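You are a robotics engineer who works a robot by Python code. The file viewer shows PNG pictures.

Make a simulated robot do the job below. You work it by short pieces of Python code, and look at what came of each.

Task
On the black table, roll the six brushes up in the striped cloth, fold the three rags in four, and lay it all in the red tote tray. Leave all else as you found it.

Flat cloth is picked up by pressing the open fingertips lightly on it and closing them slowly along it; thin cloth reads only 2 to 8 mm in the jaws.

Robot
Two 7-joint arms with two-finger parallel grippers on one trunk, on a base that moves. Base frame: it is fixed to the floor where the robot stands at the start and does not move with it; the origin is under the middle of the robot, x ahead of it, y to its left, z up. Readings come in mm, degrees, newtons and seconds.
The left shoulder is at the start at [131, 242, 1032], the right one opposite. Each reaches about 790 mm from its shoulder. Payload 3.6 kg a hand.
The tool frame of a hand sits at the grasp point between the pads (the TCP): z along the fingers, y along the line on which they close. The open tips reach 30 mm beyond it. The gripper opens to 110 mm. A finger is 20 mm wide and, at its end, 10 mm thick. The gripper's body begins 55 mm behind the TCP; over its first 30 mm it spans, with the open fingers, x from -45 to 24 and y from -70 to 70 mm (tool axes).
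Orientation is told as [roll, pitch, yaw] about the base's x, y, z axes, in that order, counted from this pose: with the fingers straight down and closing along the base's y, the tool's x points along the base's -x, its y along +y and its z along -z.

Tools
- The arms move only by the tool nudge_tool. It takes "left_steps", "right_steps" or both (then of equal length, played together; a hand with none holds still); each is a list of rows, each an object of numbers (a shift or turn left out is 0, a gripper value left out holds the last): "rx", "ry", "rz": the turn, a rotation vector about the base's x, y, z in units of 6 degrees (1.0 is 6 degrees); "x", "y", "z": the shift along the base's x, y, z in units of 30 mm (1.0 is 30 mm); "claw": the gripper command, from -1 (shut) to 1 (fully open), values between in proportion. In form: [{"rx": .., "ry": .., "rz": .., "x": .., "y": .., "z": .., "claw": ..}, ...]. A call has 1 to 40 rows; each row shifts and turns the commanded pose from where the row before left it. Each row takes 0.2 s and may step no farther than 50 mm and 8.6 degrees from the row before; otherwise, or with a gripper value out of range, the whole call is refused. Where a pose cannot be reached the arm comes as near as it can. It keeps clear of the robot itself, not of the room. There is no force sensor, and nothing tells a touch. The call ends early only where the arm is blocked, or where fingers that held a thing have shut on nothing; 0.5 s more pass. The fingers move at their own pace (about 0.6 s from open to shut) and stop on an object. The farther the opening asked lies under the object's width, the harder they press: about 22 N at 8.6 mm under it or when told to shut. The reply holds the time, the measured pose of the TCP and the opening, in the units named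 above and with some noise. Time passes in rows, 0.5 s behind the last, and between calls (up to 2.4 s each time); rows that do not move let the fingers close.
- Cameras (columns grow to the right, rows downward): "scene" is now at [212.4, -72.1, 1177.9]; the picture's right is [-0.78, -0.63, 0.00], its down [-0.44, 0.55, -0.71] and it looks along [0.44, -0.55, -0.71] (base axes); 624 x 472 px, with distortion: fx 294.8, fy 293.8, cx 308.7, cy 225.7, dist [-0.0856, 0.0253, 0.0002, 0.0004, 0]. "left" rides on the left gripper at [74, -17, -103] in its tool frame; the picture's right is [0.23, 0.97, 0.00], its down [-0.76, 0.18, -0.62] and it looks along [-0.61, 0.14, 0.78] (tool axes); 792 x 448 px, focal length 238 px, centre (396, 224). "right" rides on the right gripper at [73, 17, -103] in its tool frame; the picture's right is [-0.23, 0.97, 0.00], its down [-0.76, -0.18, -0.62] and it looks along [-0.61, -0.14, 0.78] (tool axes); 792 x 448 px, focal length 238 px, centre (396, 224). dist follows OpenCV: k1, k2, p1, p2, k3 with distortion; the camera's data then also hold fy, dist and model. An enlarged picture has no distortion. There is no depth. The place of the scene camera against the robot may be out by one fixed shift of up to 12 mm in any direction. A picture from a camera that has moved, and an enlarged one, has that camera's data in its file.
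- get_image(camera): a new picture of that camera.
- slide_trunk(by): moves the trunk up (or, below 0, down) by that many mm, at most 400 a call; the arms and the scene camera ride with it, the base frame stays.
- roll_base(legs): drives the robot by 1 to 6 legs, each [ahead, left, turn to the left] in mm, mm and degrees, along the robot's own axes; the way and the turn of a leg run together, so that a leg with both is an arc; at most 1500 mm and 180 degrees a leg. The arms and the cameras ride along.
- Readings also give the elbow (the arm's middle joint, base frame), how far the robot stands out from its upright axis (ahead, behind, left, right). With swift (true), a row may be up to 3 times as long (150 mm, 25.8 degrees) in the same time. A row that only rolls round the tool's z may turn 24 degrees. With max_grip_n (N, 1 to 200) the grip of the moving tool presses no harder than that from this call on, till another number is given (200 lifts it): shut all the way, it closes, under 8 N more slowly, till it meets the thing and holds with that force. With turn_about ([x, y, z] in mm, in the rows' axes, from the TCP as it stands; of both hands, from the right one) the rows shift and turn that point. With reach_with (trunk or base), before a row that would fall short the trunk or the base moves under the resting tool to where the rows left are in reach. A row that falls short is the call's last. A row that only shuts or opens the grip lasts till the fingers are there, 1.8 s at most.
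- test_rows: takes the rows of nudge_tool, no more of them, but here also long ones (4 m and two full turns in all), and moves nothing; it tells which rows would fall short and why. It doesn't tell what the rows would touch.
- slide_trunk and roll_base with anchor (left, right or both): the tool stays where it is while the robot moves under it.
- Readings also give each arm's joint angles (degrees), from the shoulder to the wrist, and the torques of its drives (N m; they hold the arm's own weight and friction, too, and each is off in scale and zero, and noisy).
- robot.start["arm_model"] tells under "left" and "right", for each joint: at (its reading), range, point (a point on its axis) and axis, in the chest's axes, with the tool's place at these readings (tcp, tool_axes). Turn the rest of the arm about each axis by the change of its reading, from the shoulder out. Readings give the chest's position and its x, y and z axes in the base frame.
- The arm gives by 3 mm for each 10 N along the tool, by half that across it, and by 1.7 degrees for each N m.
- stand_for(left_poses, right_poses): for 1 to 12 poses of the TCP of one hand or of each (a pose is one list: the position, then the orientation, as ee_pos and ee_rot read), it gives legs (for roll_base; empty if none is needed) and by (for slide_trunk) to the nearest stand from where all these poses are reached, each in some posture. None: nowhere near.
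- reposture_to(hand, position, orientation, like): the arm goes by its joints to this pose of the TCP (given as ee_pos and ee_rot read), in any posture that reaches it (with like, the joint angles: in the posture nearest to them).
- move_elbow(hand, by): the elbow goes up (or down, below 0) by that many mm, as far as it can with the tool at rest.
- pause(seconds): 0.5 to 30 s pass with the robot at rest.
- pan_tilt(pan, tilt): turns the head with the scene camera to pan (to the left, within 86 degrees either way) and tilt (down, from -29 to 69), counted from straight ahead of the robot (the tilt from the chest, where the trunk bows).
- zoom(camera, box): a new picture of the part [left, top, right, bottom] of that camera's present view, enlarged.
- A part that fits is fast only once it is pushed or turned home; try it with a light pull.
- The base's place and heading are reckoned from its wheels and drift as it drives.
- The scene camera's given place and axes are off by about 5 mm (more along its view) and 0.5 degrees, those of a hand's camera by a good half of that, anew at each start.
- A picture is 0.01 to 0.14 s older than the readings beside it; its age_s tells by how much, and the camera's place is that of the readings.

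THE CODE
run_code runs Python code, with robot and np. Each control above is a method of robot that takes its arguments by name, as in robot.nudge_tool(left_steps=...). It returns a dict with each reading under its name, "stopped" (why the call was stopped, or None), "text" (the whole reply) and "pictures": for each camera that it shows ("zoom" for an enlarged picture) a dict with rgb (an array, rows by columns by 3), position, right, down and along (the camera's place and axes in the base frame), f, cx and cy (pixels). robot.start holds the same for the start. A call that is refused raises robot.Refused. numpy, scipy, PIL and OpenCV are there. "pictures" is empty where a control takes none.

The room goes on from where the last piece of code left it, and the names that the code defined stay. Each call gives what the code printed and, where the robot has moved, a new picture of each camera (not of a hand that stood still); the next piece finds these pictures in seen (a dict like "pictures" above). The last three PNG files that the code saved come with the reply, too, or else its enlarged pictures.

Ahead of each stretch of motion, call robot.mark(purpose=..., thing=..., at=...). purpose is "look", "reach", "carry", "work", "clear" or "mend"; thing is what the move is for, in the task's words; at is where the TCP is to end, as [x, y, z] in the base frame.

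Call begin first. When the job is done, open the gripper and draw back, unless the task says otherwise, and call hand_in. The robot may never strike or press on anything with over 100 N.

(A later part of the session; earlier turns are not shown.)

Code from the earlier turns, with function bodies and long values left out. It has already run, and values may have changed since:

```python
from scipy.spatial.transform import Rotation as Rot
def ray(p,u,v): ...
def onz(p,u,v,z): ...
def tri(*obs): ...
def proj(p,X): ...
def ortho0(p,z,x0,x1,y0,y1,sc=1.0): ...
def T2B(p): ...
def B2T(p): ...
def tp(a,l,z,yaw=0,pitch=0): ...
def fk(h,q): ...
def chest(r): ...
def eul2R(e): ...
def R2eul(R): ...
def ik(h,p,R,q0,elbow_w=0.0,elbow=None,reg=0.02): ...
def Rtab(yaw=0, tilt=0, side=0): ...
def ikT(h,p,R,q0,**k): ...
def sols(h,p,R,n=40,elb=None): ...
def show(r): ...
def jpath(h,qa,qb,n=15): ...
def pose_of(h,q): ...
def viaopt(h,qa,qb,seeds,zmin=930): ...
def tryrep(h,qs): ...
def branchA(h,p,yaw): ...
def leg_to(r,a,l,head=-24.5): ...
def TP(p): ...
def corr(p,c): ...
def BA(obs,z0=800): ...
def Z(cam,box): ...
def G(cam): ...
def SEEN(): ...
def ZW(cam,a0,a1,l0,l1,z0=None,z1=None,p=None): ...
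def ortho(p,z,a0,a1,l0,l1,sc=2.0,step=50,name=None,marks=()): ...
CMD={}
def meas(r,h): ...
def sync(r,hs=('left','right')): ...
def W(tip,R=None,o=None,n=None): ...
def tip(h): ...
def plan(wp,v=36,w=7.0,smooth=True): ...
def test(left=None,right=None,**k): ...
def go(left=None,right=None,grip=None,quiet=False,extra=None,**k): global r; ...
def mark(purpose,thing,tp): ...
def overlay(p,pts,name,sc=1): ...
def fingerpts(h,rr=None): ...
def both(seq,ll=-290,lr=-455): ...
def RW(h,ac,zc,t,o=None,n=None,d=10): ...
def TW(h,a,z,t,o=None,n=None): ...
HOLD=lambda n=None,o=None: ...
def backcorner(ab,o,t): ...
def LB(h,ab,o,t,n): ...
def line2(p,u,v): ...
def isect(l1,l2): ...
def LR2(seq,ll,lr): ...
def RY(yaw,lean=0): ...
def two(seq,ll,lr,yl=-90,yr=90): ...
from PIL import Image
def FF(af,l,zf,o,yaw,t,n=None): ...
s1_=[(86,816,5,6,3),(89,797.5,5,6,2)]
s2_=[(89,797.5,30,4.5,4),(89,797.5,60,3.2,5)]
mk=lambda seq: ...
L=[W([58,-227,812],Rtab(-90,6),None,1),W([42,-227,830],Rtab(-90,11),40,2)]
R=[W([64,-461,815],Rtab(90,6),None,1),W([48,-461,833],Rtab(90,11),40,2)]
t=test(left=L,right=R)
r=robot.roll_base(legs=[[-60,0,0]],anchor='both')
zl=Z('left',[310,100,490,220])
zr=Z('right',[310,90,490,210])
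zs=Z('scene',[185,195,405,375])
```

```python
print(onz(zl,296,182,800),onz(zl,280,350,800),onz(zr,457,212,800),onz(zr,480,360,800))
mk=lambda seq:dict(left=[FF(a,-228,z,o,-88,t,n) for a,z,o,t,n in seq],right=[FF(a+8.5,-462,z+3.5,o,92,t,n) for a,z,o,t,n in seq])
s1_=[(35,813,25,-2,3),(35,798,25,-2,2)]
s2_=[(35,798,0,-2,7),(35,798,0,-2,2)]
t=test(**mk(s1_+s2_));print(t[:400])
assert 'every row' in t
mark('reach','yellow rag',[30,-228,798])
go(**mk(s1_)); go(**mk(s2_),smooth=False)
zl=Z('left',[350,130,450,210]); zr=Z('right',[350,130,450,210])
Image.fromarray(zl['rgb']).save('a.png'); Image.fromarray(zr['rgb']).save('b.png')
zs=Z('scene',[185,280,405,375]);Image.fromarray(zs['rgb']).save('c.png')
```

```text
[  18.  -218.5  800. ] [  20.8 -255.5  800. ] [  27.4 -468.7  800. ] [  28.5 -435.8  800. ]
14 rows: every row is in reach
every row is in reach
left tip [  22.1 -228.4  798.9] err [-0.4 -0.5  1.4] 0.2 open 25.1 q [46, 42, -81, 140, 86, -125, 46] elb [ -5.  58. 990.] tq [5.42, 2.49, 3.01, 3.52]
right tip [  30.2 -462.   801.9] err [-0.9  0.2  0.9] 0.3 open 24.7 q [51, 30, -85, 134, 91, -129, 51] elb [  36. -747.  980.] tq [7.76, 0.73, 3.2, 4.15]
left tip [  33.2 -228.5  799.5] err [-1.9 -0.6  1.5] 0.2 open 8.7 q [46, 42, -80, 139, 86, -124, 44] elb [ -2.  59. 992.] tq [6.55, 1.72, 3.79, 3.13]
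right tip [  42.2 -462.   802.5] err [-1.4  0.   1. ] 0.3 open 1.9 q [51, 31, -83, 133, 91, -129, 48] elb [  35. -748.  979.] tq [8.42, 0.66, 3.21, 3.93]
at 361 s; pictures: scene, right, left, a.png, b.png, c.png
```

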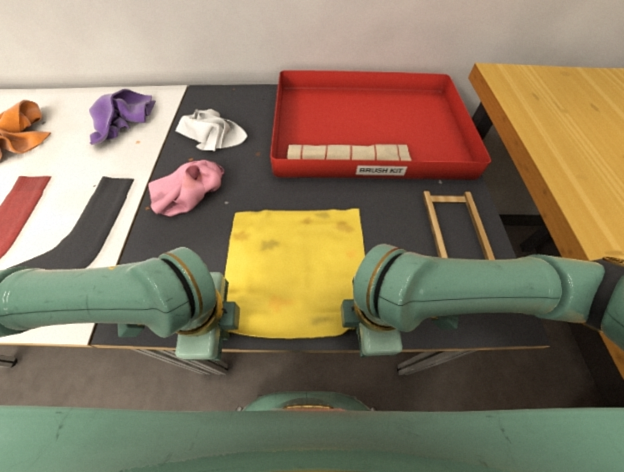

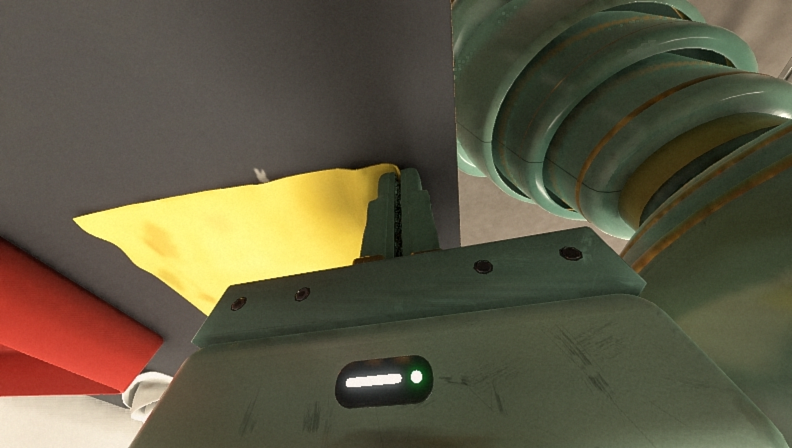

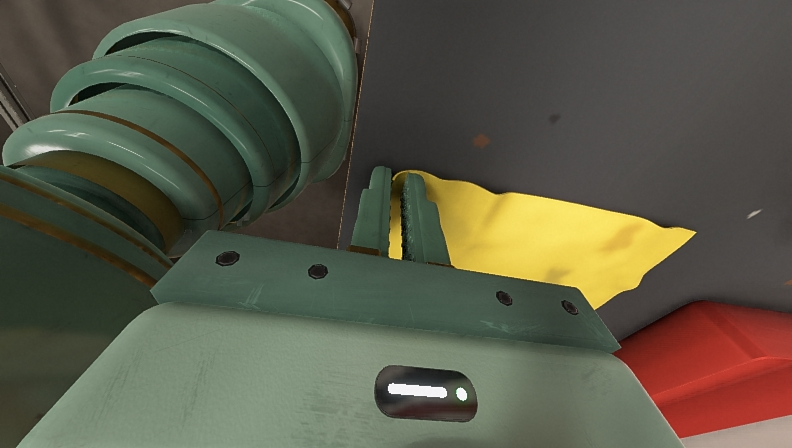

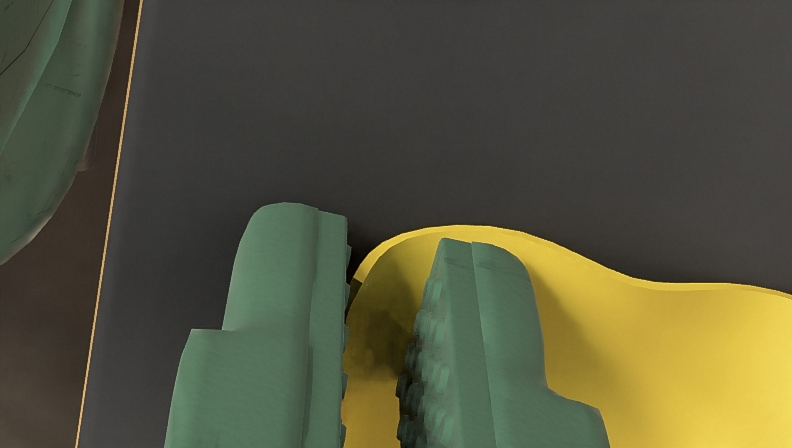

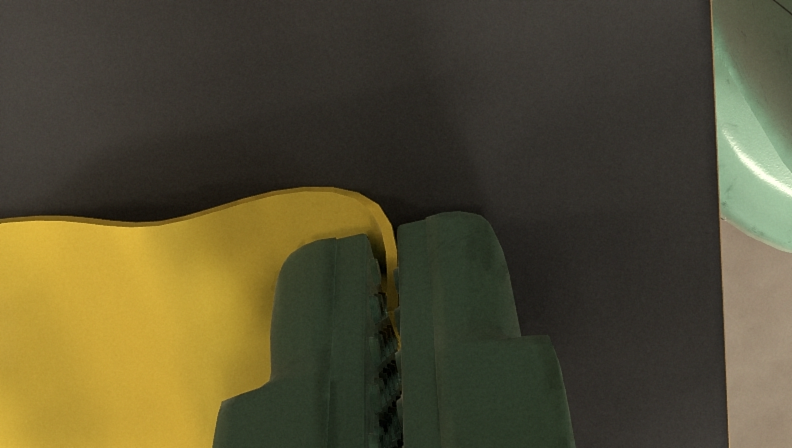

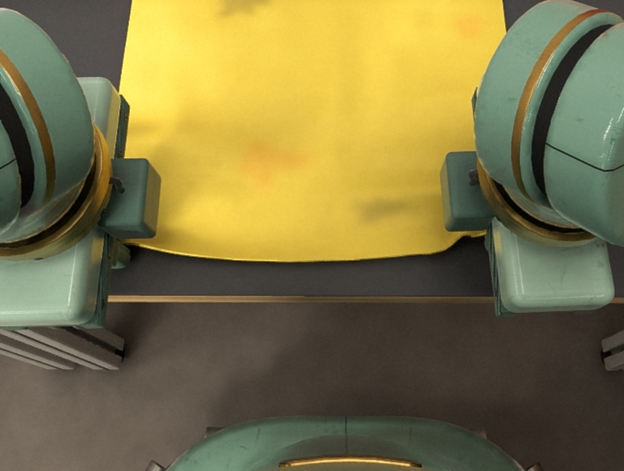

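```python
mark('work','yellow rag',[45,-228,830])
go(left=[W([35,-228,801],None,0,2),W([42,-228,825],None,0,2)],right=[W([43.5,-462,804],None,0,2),W([51,-462,828],None,0,2)])
zl=Z('left',[350,130,450,210]); zr=Z('right',[350,130,450,210])
Image.fromarray(zl['rgb']).save('a.png'); Image.fromarray(zr['rgb']).save('b.png')
```

```text
left tip [  41.6 -227.7  825.6] err [-0.6  0.2  0.6] 0.3 open 1.9 q [52, 42, -80, 141, 94, -126, 48] elb [  16.   58. 1008.] tq [7.14, 1.13, 4.27, 3.82]
right tip [  50.  -462.3  828.6] err [-1.1 -0.2  0.6] 0.3 open 1.9 q [56, 30, -83, 135, 99, -131, 52] elb [  54. -747.  999.] tq [9.07, -0.06, 3.55, 3.56]
at 363 s; pictures: scene, right, left, a.png, b.png
```

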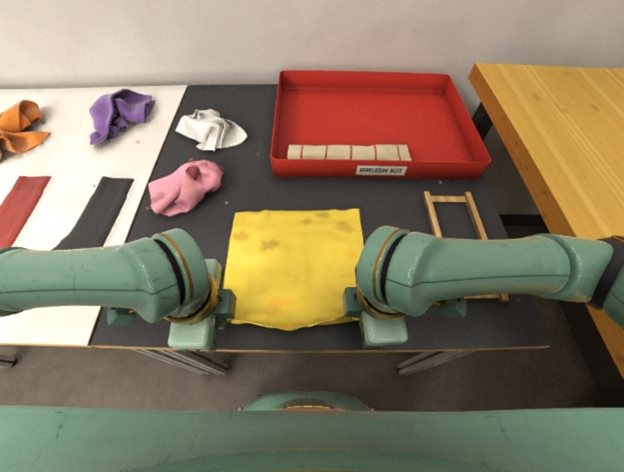

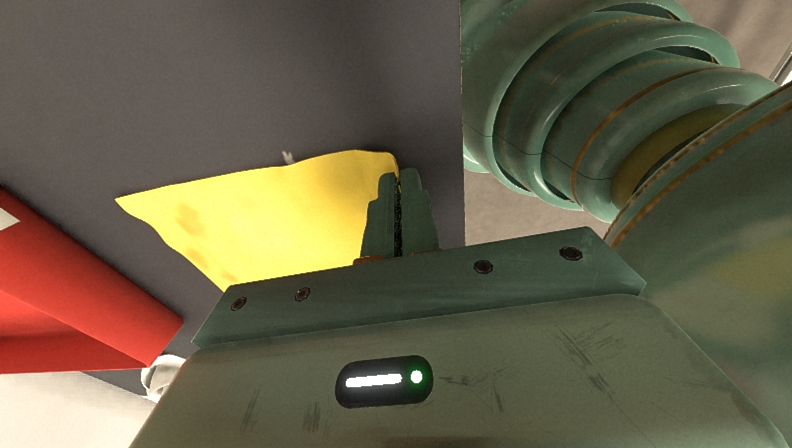

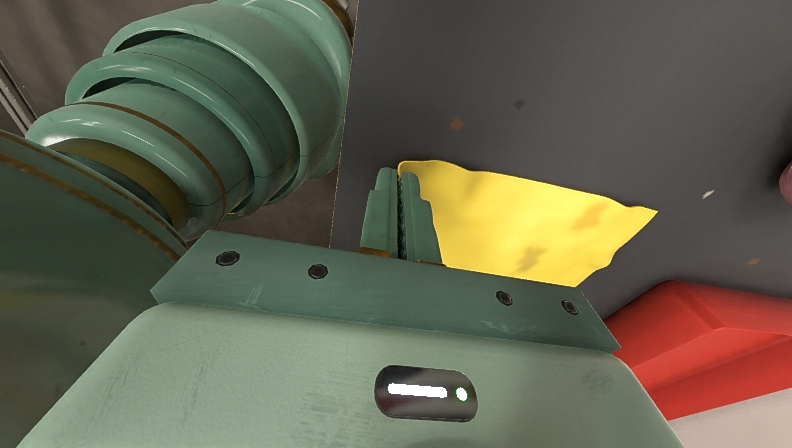

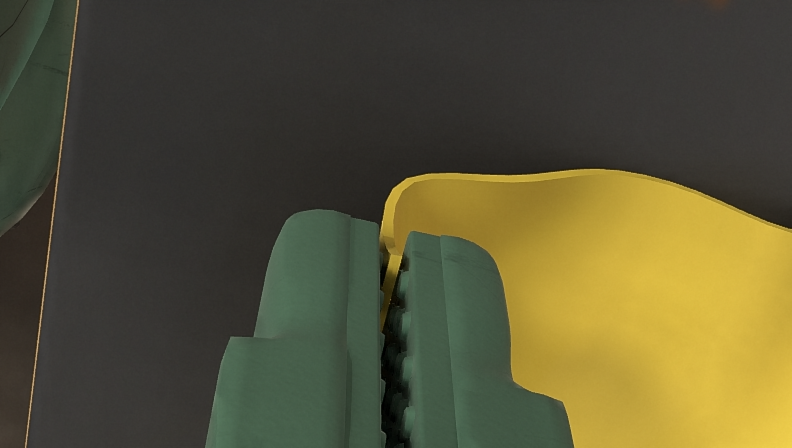

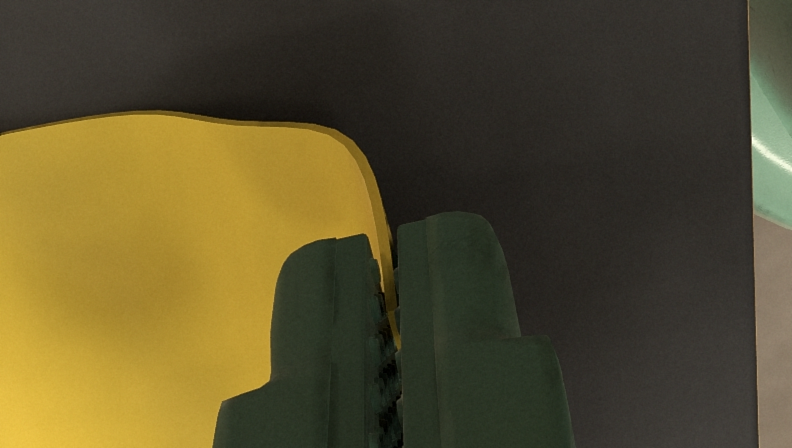

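```python
seq=[(85,875,3,2),(150,897,10,2),(205,876,16,2),(243,835,21,2)]
L=[W([a,-226.5,z],Rtab(-88,t),0,n) for a,z,t,n in seq]
R=[W([a+11,-464,z+3],Rtab(92,t),0,n) for a,z,t,n in seq]
t=test(left=L,right=R);print(t[:400])
assert 'every row' in t
mark('work','yellow rag',[243,-226,835])
go(left=L,right=R)
zl=Z('left',[300,80,520,230]); zr=Z('right',[280,70,500,220])
Image.fromarray(zl['rgb']).save('a.png'); Image.fromarray(zr['rgb']).save('b.png')
zs=Z('scene',[195,170,405,330]);ortho(zs,799,80,360,-560,-160,sc=2.4,name='c.png')
```

```text
8 rows: every row is in reach
every row is in reach
left tip [ 243.2 -226.5  836.3] err [ 0.1 -0.   1.3] 0.1 open 1.9 q [69, 23, -68, 76, 127, -135, 11] elb [ 105.  -35. 1047.] tq [14.38, 0.12, 6.06, 3.08]
right tip [ 253.5 -463.8  838.9] err [-0.4  0.2  0.9] 0.1 open 1.9 q [69, 13, -65, 67, 125, -137, 10] elb [ 117. -658. 1043.] tq [15.67, -0.09, 4.46, 3.28]
at 365 s; pictures: scene, right, left, a.png, b.png, c.png
```

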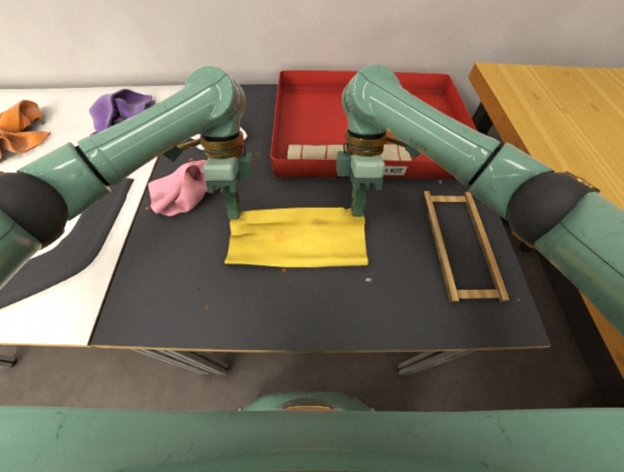

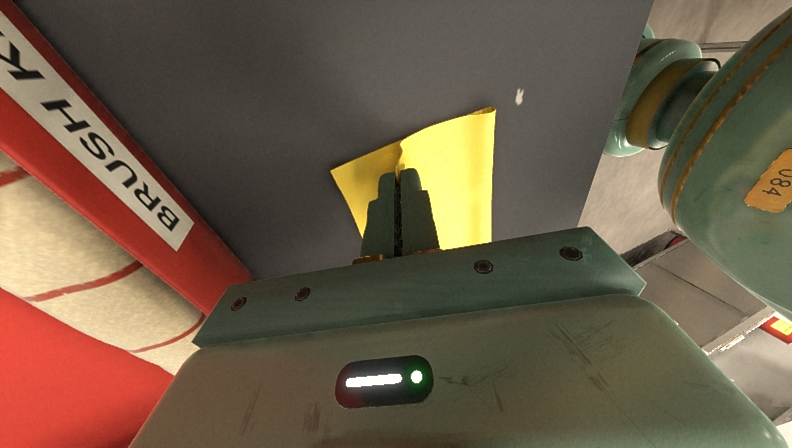

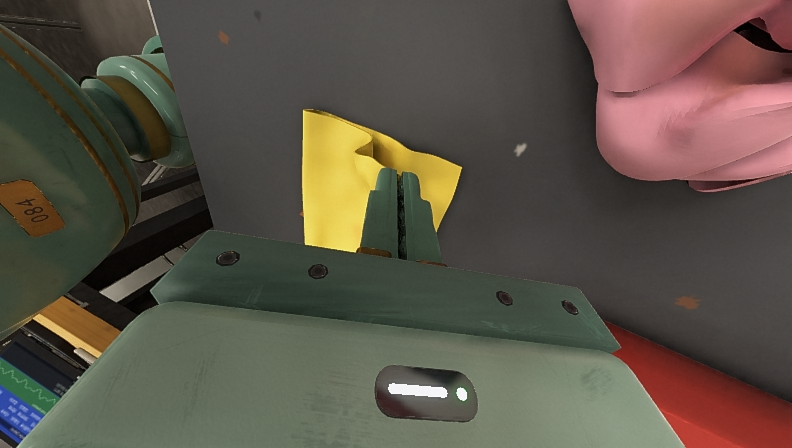

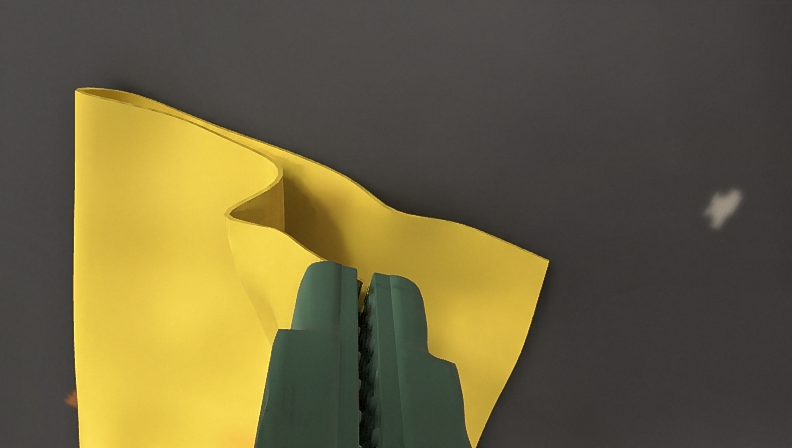

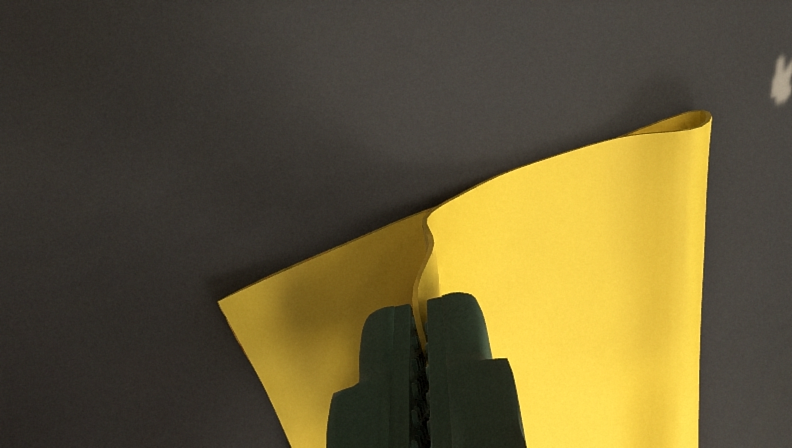

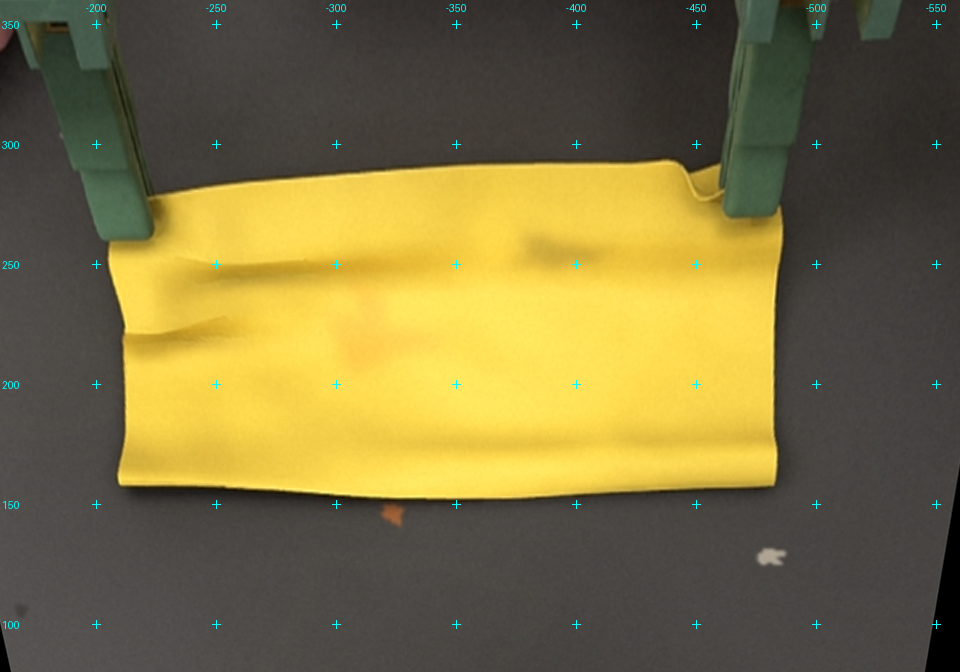

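```python
print('LL',onz(zl,548,261,799),'fold',onz(zl,77,90,804),'LR',onz(zr,218,301,802),'fold',onz(zr,711,116,806))
cl=onz(zl,548,261,799);cr=onz(zr,218,301,802)
L=[W([cl[0]-14,cl[1]-13,820],Rtab(-88,21),0,2),W([cl[0]-7,cl[1]-13,806],Rtab(-88,21),0,2)]
R=[W([cr[0]-18,cr[1]+9,823],Rtab(92,21),0,2),W([cr[0]-11,cr[1]+9,809],Rtab(92,21),0,2)]
print([w['tip'] for w in L+R])
```

```text
LL [ 276.  -212.2  799. ] fold [ 150.4 -215.   804. ] LR [ 291.5 -473.2  802. ] fold [ 156.9 -478.8  806. ]
[array([ 262. , -225.2,  820. ]), array([ 269. , -225.2,  806. ]), array([ 273.5, -464.2,  823. ]), array([ 280.5, -464.2,  809. ])]
at 365 s; pictures: none, as the robot has not moved
```

```python
mark('work','yellow rag',[268,-225,806])
go(left=[W([262,-225.5,820],None,0,2),W([268,-225.5,806],None,0,2)],right=[W([274,-464,823],None,0,2),W([281,-464,809],None,0,2)])
CMD['left'][2]=2;CMD['right'][2]=2
mark('clear','yellow rag',[275,-222,870])
go(left=[W([277,-225.5,812],Rtab(-88,17),26,3),W([278,-222,865],Rtab(-88,5),None,2)],right=[W([290,-464,815],Rtab(92,17),26,3),W([290,-468,868],Rtab(92,5),None,2)])
zl=Z('left',[280,60,520,230]); zr=Z('right',[280,50,520,220])
Image.fromarray(zl['rgb']).save('a.png'); Image.fromarray(zr['rgb']).save('b.png')
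zs=Z('scene',[195,170,405,330]);ortho(zs,801,80,360,-560,-160,sc=2.4,name='c.png')
```

```text
left tip [ 267.6 -224.7  806.9] err [-0.5  0.8  0.9] 0.2 open 1.9 q [67, 17, -64, 63, 119, -132, 1] elb [ 107.  -62. 1036.] tq [15.45, -0.6, 5.17, 2.97]
right tip [ 280.1 -463.9  810.4] err [-1.   0.1  1.5] 0.3 open 1.9 q [68, 7, -61, 53, 114, -133, -2] elb [ 118. -625. 1039.] tq [16.43, -0.46, 3.15, 3.51]
left tip [ 277.  -221.3  865.9] err [-1.   0.6  0.9] 0.3 open 25.5 q [68, 26, -62, 88, 112, -130, 11] elb [  97.  -14. 1048.] tq [14.78, -0.33, 6.08, 2.72]
right tip [ 289.  -467.8  869.3] err [-1.2  0.2  1.3] 0.5 open 25.8 q [69, 17, -62, 80, 110, -131, 10] elb [ 115. -682. 1048.] tq [15.82, -0.5, 4.64, 3.06]
at 368 s; pictures: scene, right, left, a.png, b.png, c.png
```

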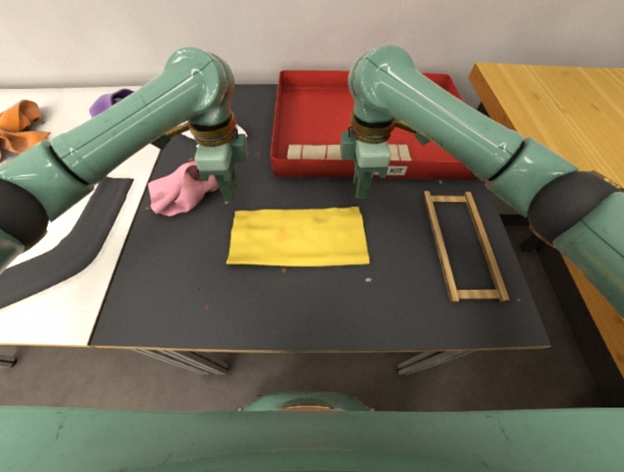

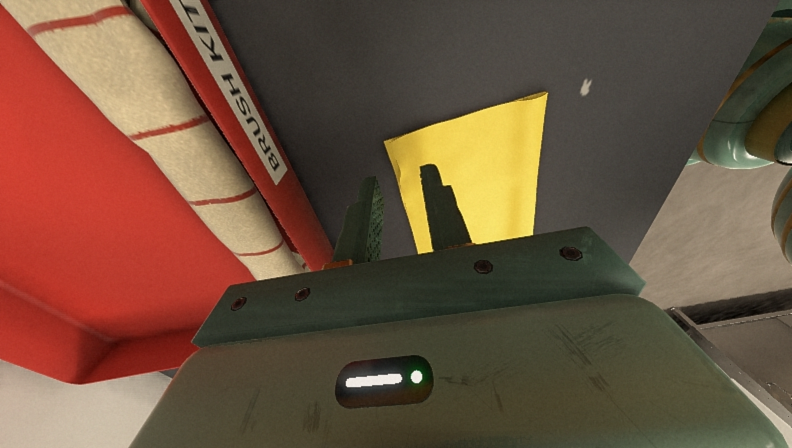

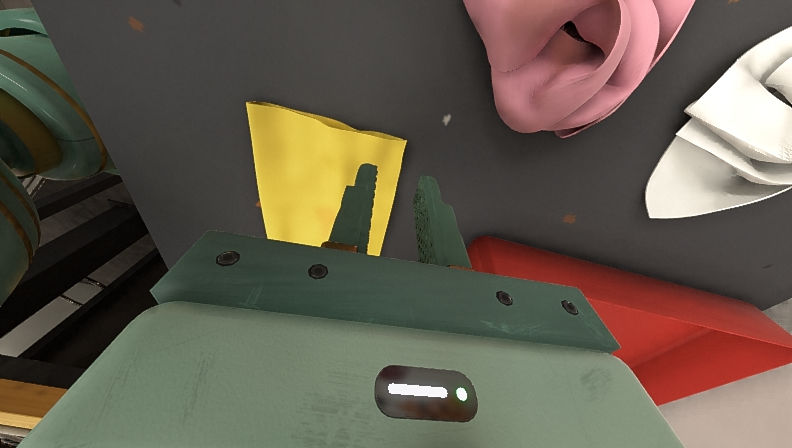

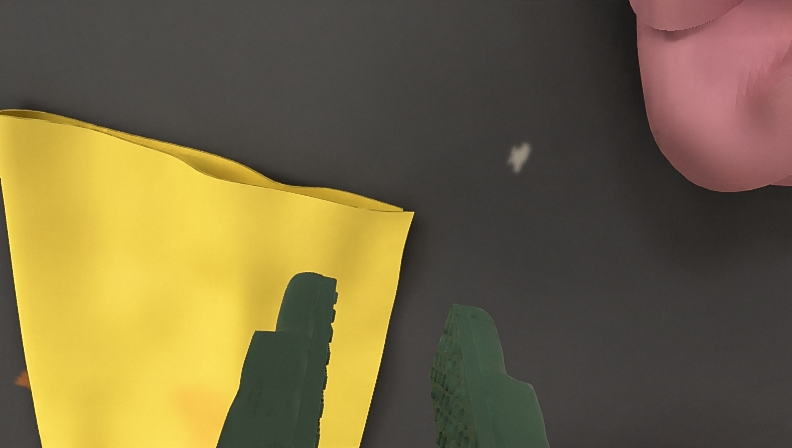

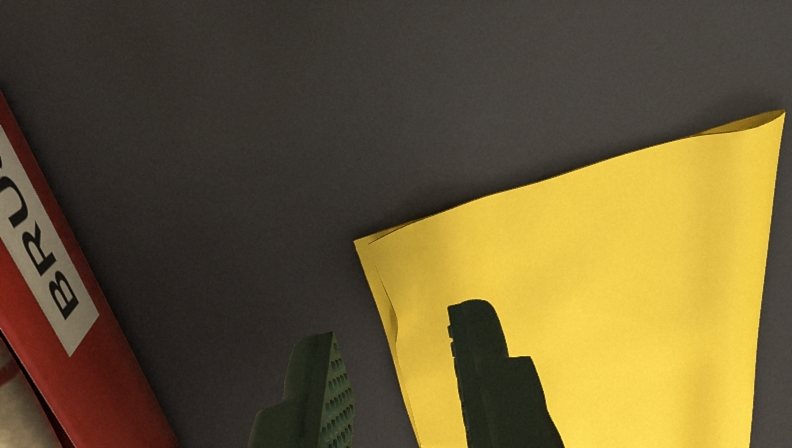

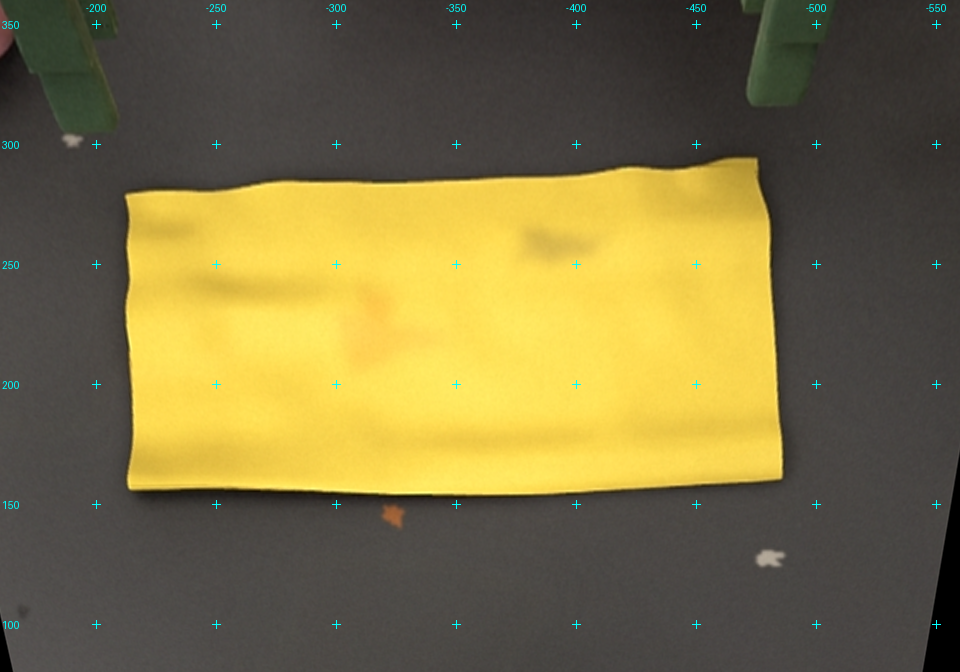

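```python
zr=Z('right',[375,75,560,165]); zl=Z('left',[240,85,420,165])
Image.fromarray(zl['rgb']).save('a.png'); Image.fromarray(zr['rgb']).save('b.png')
def RS(yaw,lean):
    "yaw, then top of the hand leans toward +l by lean"
    return Rot.from_euler('x',-lean,degrees=True).as_matrix()@Rtab(yaw)
print(RS(0,20)[:,2])
away=W([330,-60,960],Rtab(-90))
for yaw in (3,183):
    w=[W([225,-475,840],RS(yaw,-10)),W([225,-475,803],RS(yaw,-10)),W([222,-350,900],RS(yaw,5)),W([218,-225,810],RS(yaw,20))]
    print(yaw,test(right=w,left=[away]*4)[:600])
```

```text
[ 0.  -0.3 -0.9]
25 rows: right hand would fall short: row 24, 25 (row 24: joint 2 at its end (1 is at the shoulder); short by 14.0 mm and 1.0 degrees; no clear posture reaches the last pose from here; it does with the base 71.0 mm ahead and 71.0 to the left; it does with the tool turned by [12.0, -26.0, 7.0] degrees about the base axes; with reach_with the robot looks for a place from which the rows are in reach)
3 right hand would fall short: row 24, 25 (row 24: joint 2 at its end (1 is at the shoulder); short by 14.0 mm and 1.0 degrees; no clear posture reaches the last pose from here; it does with the base 71.0 mm ahead and 71.0 to the left; it does with the tool turned by [12.0, -26.0, 7.0] degrees about the base axes; with reach_with the robot looks for a place from which the rows are in reach)
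26 rows: right hand would fall short: row 25, 26 (row 25: joint 2 at its end (1 is at the shoulder); short by 14.0 mm and 1.0 degrees; no clear posture reaches the last pose from here; it does with the base 71.0 mm ahead and 71.0 to the left; it does with the tool turned by [12.0, -26.0, 7.0] degrees about the base axes; with reach_with the robot looks for a place from which the rows are in reach)
183 right hand would fall short: row 25, 26 (row 25: joint 2 at its end (1 is at the shoulder); short by 14.0 mm and 1.0 degrees; no clear posture reaches the last pose from here; it does with the base 71.0 mm ahead and 71.0 to the left; it does with the tool turned by [12.0, -26.0, 7.0] degrees about the base axes; with reach_with the robot looks for a place from which the rows are in reach)
at 368 s; pictures: scene, a.png, b.png
```

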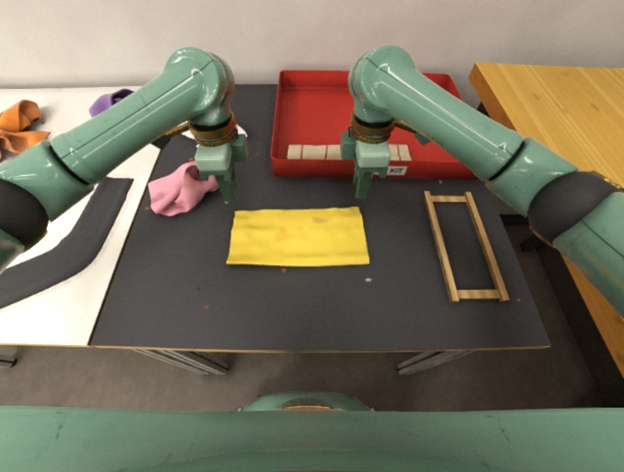

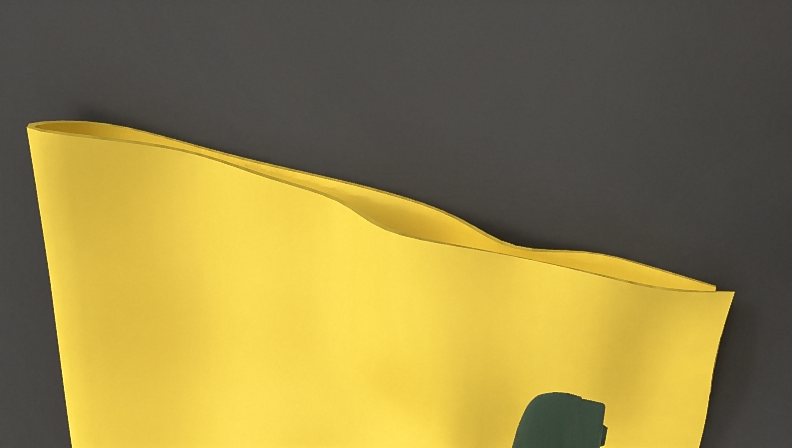

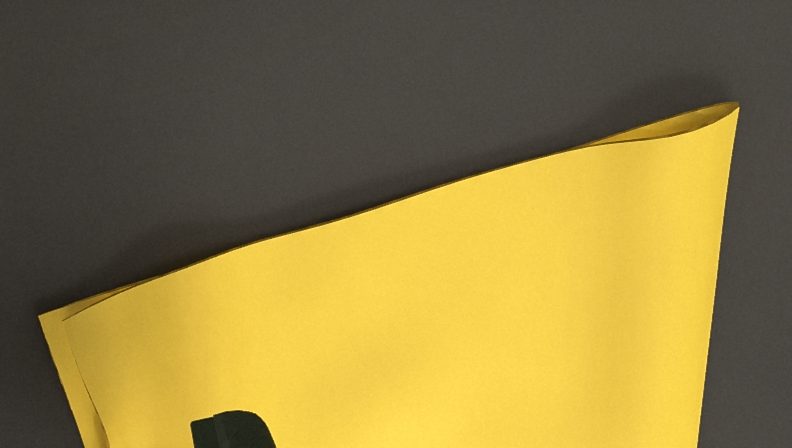

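```python
rw=W([230,-620,900],Rtab(30))
for fl in (-20,-10,0):
    w=[W([225,-218,840],RS(0,10)),W([225,-218,803],RS(0,10)),W([226,-350,900],RS(2,-5)),W([232,-470,812],RS(4,fl))]
    print(fl,test(left=w,right=[rw]*4)[:500])
for k in ('left','right'):
    print(k,[ (j.get('range')) for j in robot.start['arm_model'][k]['joints']] if 'joints' in robot.start['arm_model'][k] else robot.start['arm_model'][k])
```

```text
25 rows: left hand would fall short: row 25 (row 25: the arm would meet the other arm; short by 31.0 mm and 2.0 degrees; the last pose is in reach with the trunk moved by -200.0 mm; with reach_with the robot looks for a place from which the rows are in reach)
-20 left hand would fall short: row 25 (row 25: the arm would meet the other arm; short by 31.0 mm and 2.0 degrees; the last pose is in reach with the trunk moved by -200.0 mm; with reach_with the robot looks for a place from which the rows are in reach)
25 rows: every row is in reach
-10 every row is in reach
25 rows: every row is in reach
0 every row is in reach
left {'at': [138.83, 9.29, -88.52, 101.01, -94.44, 110.08, -122.9], 'range': [[-66.0, 170.0], [-23.0, 147.0], [-147.0, 147.0], [2.0, 144.0], [-164.0, 164.0], [-164.0, 164.0], [-172.0, 172.0]], 'point': [[19.3, 173.9, 0.1], [19.3, 241.9, 0.1], [80.1, 257.1, 69.6], [224.4, 263.6, 236.0], [239.9, 170.6, 257.5], [232.3, -25.1, 256.4], [249.3, -25.0, 204.1]], 'axis': [[-0.0001, -1.0, 0.0002], [-0.7532, 0.0002, 0.6578], [-0.6492, -0.1615, -0.7433], [0.7557, -0.0256, -0.6545], [0.0389, 0.9992, 0.0058], [0.5332, 0.4758, 0.6995], [-0.3091, -0.0007, 0.951]], 'slides': [False, False, False, False, False, False, False], 'tcp': [291.0, -24.9, 75.7], 'tool_axes': [[-0.951, -0.0079, -0.3091], [-0.0077, 1.0, -0.0018], [0.3091, 0.0007, -0.951]]}
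right {'at': [120.65, 31.63, 74.32, 116.24, 38.81, 114.58, -7.96], 'range': [[-66.0, 170.0], [-23.0, 147.0], [-147.0, 147.0], [2.0, 144.0], [-164.0, 164.0], [-164.0, 164.0], [-172.0, 172.0]], 'point': [[19.3, -173.4, 0.2], [19.3, -241.5, 0.2], [87.8, -290.6, 40.8], [231.1, -429.0, 135.0], [165.7, -499.7, 126.3], [1.8, -598.3, 84.3], [19.3, -598.3, 32.1]], 'axis': [[-0.0001, -1.0, 0.0002], [0.5103, -0.0002, -0.86], [0.7322, -0.5244, 0.4346], [0.3694, -0.2303, -0.9003], [-0.837, -0.5034, -0.2146], [0.0498, -0.8591, -0.5093], [0.3179, -0.0017, -0.9481]], 'slides': [False, False, False, False, False, False, False], 'tcp': [62.2, -598.6, -95.9], 'tool_axes': [[-0.9481, -0.0061, -0.3179], [-0.0053, 1.0, -0.0035], [0.3179, -0.0017, -0.9481]]}
at 368 s; pictures: scene
```

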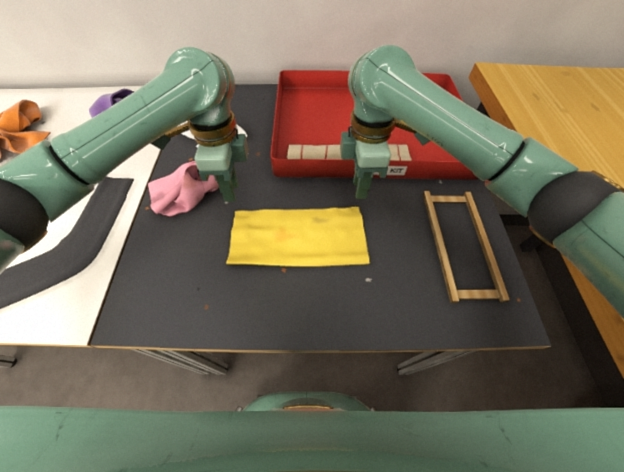

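```python
ZT={'left':796.7,'right':800.3}   # told fingertip z on the bare table
def RD(yaw,d,lean):
    "yaw; top of hand leans against the horizontal direction d by lean (fingers point along d and down)"
    d=np.array([d[0],d[1],0.]);d/=np.linalg.norm(d)
    return Rot.from_rotvec(np.radians(lean)*np.cross([0,0,1.],-d)).as_matrix()@Rtab(yaw)
def inward(yaw,d):
    y=Rtab(yaw)[:,1].copy();return y if y[:2]@np.array(d[:2])>0 else -y
def EP(h,edge,yaw,d,layers=1,depth=17,o0=27,lean=None,zt=None,up=30):
    "edge-up pinch: returns approach and closing waypoints"
    d=inward(yaw,d);zt=zt or ZT[h]
    if lean is None: lean=float(np.degrees(np.arcsin(min(.5,(2.3*layers-0.8)/depth))))
    s,c=np.sin(np.radians(lean)),np.cos(np.radians(lean));R=RD(yaw,d,lean)
    zo=zt+4*s-1.0;zi=zt+2.3*layers-1.5
    def P(o,dz=0):
        inner=np.array([edge[0],edge[1],0.])+depth*d;inner[2]=max(zi,zo+o*s)+dz
        return inner-(o/2)*(d*c+np.array([0,0,s]))
    om=float(np.clip((zi-zo)/max(s,1e-3),4,o0-4))
    app=[W(P(o0,up),R,o0),W(P(o0,8),R,o0,1),W(P(o0),R,o0,2)]
    clo=[W(P(om),R,om,max(1,int(round((o0-om)/3.6)))),W(P(0),R,0,max(1,int(round(om/3.6)))),W(P(0),R,0,1),W(P(0,3),R,0,2)]
    return app,clo
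print(onz(zl,430,200,799),onz(zl,515,246,803))
app,clo=EP('left',[226,-212.5],0,[0,-1],layers=2)
for w in app+clo: print(np.round(w['tip'],1),w['o'],w['n'])
RW=[W([240,-655,915],Rtab(30),30),HOLD(),HOLD()]
t=test(left=app,right=RW);assert 'every row' in t
mark('reach','yellow rag',app[-1]['tip'])
go(left=app,right=RW);go(left=clo,smooth=False)
zl=Z('left',[300,90,500,230]);Image.fromarray(zl['rgb']).save('a.png')
zs=Z('scene',[195,170,405,330]);Image.fromarray(zs['rgb']).save('b.png')
```

```text
[ 221.  -212.2  799. ] [ 238.2 -214.5  803. ]
[ 226.  -216.3  829.6] 27 None
[ 226.  -216.3  807.6] 27 1
[ 226.  -216.3  799.6] 27 2
[ 226.  -222.5  798.2] 14.342105263158075 4
[ 226.  -229.5  799.8] 0 4
[ 226.  -229.5  799.8] 0 1
[ 226.  -229.5  802.8] 0 2
16 rows: every row is in reach
left tip [ 225.  -215.3  802.2] err [-0.9  1.   2.6] 0.3 open 25.5 q [55, 40, -63, 102, 96, -99, 83] elb [  34.   51. 1019.] tq [10.91, 1.49, 5.04, 2.38]
right tip [ 239.  -655.3  916.8] err [-1.  -0.3  1.8] 0.2 open 28.9 q [71, 54, -64, 107, 118, -121, 60] elb [  29. -852. 1104.] tq [11.91, 2.06, 5.38, 1.59]
left tip [ 225.2 -229.4  805. ] err [-0.7  0.2  2.2] 0.2 open 2.3 q [56, 38, -64, 102, 96, -100, 86] elb [  41.   43. 1018.] tq [10.18, 1.88, 5.03, 2.34]
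at 375 s; pictures: scene, right, left, a.png, b.png
```

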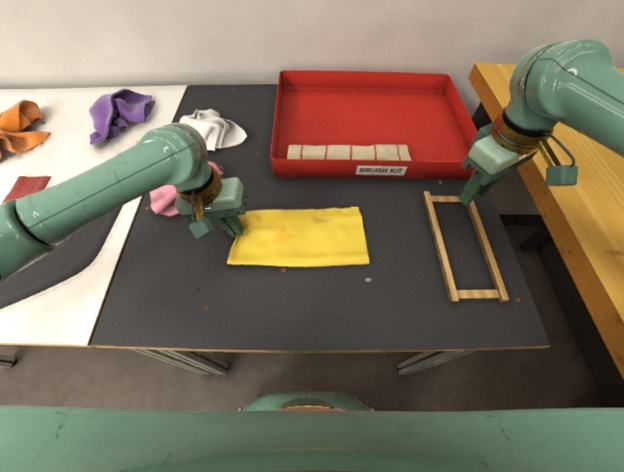

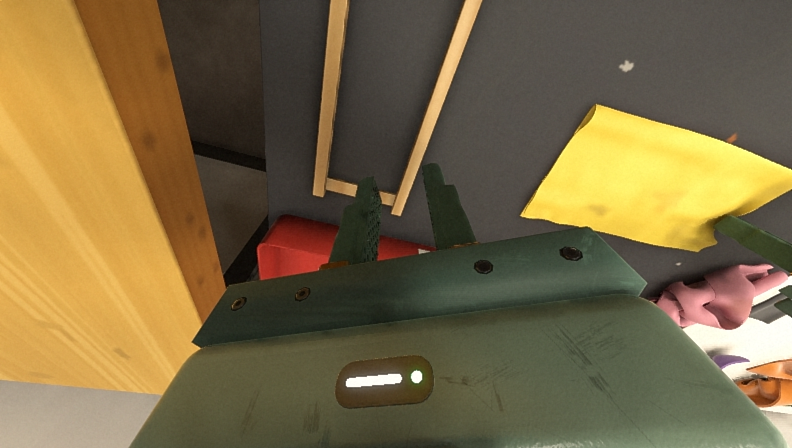

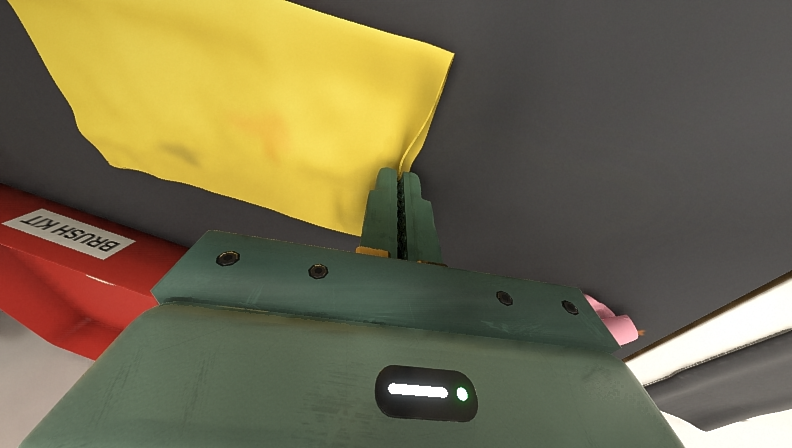

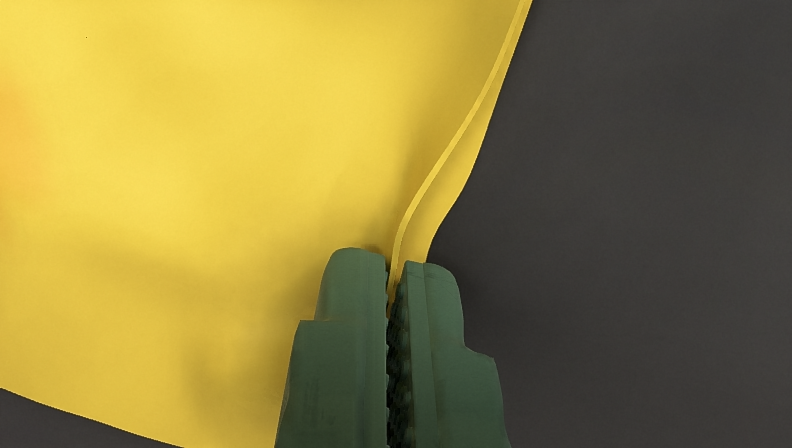

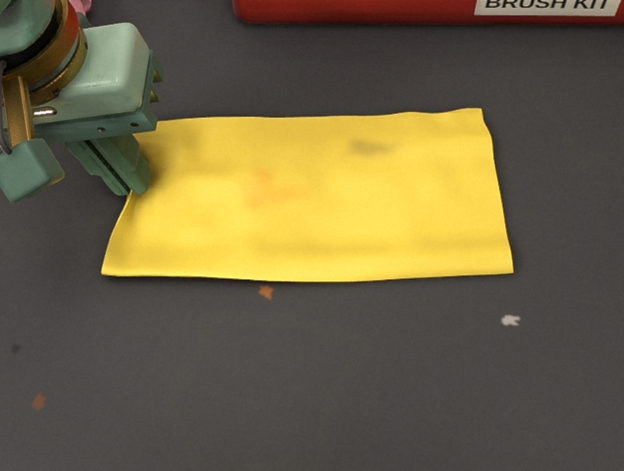

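```python
mark('work','yellow rag',[226,-250,850])
go(left=[W([226,-247,848],RS(0,8),0,3)])
zl=Z('left',[300,40,520,230]);Image.fromarray(zl['rgb']).save('a.png')
zs=Z('scene',[195,170,325,290]);Image.fromarray(zs['rgb']).save('b.png')
zr=Z('right',[600,100,792,280]);Image.fromarray(zr['rgb']).save('c.png')
```

```text
left tip [ 224.9 -246.4  849. ] err [-1.   0.6  1. ] 0.3 open 1.9 q [65, 35, -68, 105, 103, -110, 99] elb [  71.   28. 1044.] tq [12.53, 0.69, 6.6, 2.77]
at 376 s; pictures: scene, left, a.png, b.png, c.png
```

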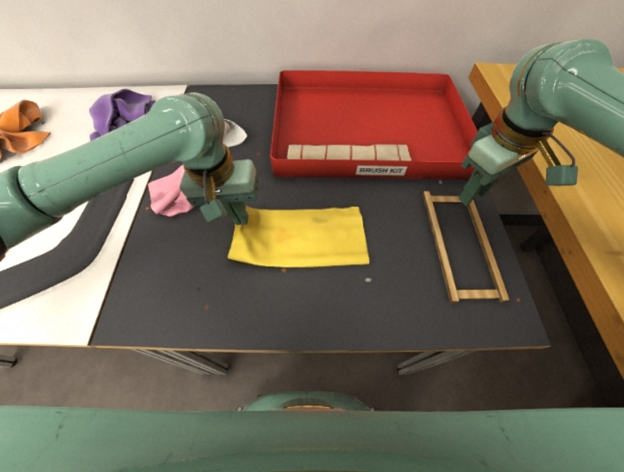

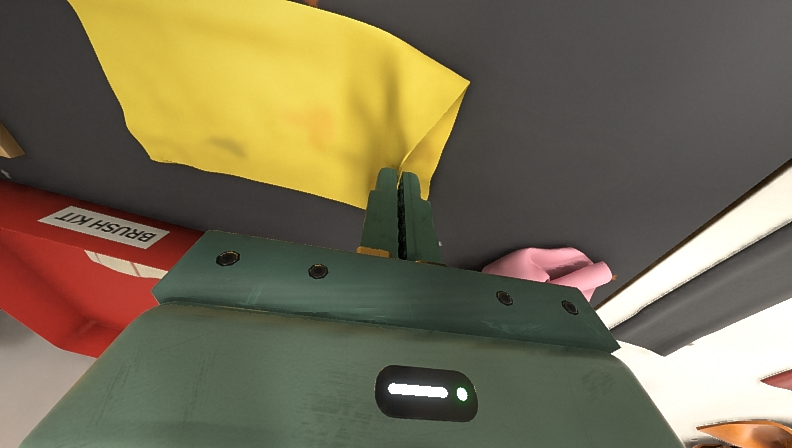

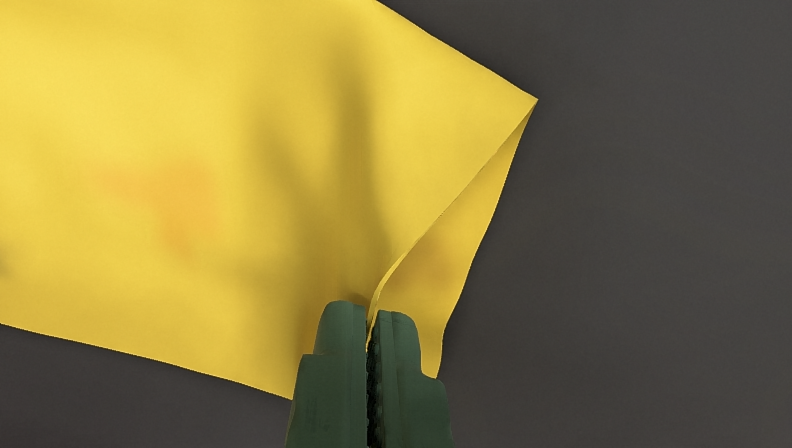

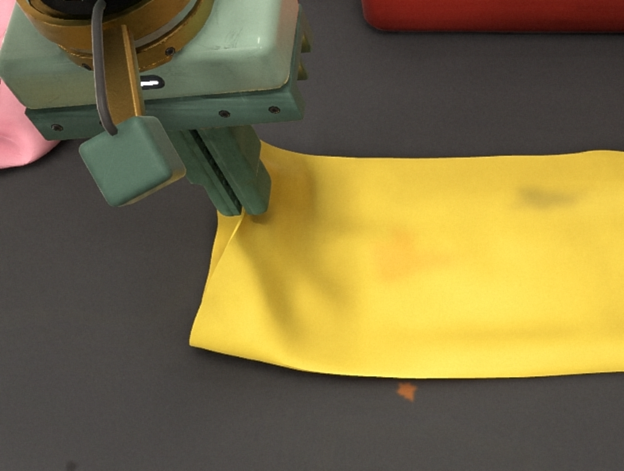

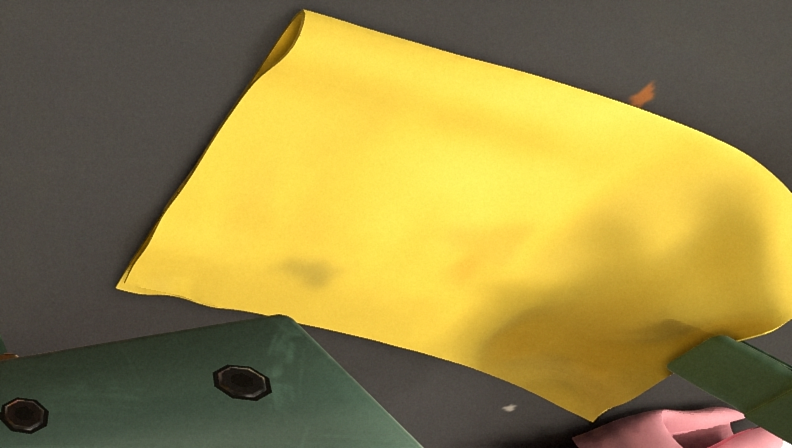

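```python
def EP(h,edge,yaw,d,layers=1,depth=17,gap=8,zt=None,up=30,maxlean=13):
    "edge pinch: the outer finger skims the table, the inner one stays pressed at depth"
    d=inward(yaw,d);zt=zt or ZT[h];o0=depth+gap
    zo=zt-0.8;zi=zt+2.3*layers-1.5
    def P(o,n=None,dz=0,cmd=None):
        lean=min(maxlean,np.degrees(np.arcsin(min(1,(zi-zo)/(10+o)))))
        s,c=np.sin(np.radians(lean)),np.cos(np.radians(lean))
        inner=np.array([edge[0],edge[1],zi+dz])+depth*d
        return W(inner-(o/2)*(d*c+np.array([0,0,s])),RD(yaw,d,lean),o,n)
    app=[P(o0,None,up),P(o0,1,8),P(o0,2)]
    k=int(np.ceil(o0/3.8));clo=[P(o,1) for o in np.linspace(o0,0,k+1)[1:]]+[P(0,1),P(0,2,3)]
    return app,clo
mark('mend','yellow rag',[236,-222,800])
go(left=[W([226,-232,818],RS(0,8),0,2),W([226,-227,807],RS(0,8),0,1)])
CMD['left'][2]=2
app,clo=EP('left',[236,-212.5],0,[0,-1],layers=2,depth=28)
go(left=[W([227,-212,810],RS(0,6),30,3),W(app[1]['tip']+[0,0,6],app[1]['R'],36,2)])
zl=Z('left',[300,40,520,230]);Image.fromarray(zl['rgb']).save('a.png')
zr=Z('right',[640,140,792,280]);Image.fromarray(zr['rgb']).save('c.png')
```

```text
left tip [ 224.9 -226.3  808.1] err [-1.   0.7  1.1] 0.3 open 1.9 q [59, 37, -68, 102, 97, -104, 91] elb [  51.   37. 1026.] tq [12.08, 1.03, 5.91, 2.8]
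left tip [ 235.4 -222.8  812.3] err [-0.4 -0.2  0. ] 0.4 open 36.1 q [61, 35, -68, 100, 98, -109, 93] elb [  61.   27. 1029.] tq [12.81, 1.26, 6.44, 3.34]
at 379 s; pictures: scene, left, a.png, c.png
```

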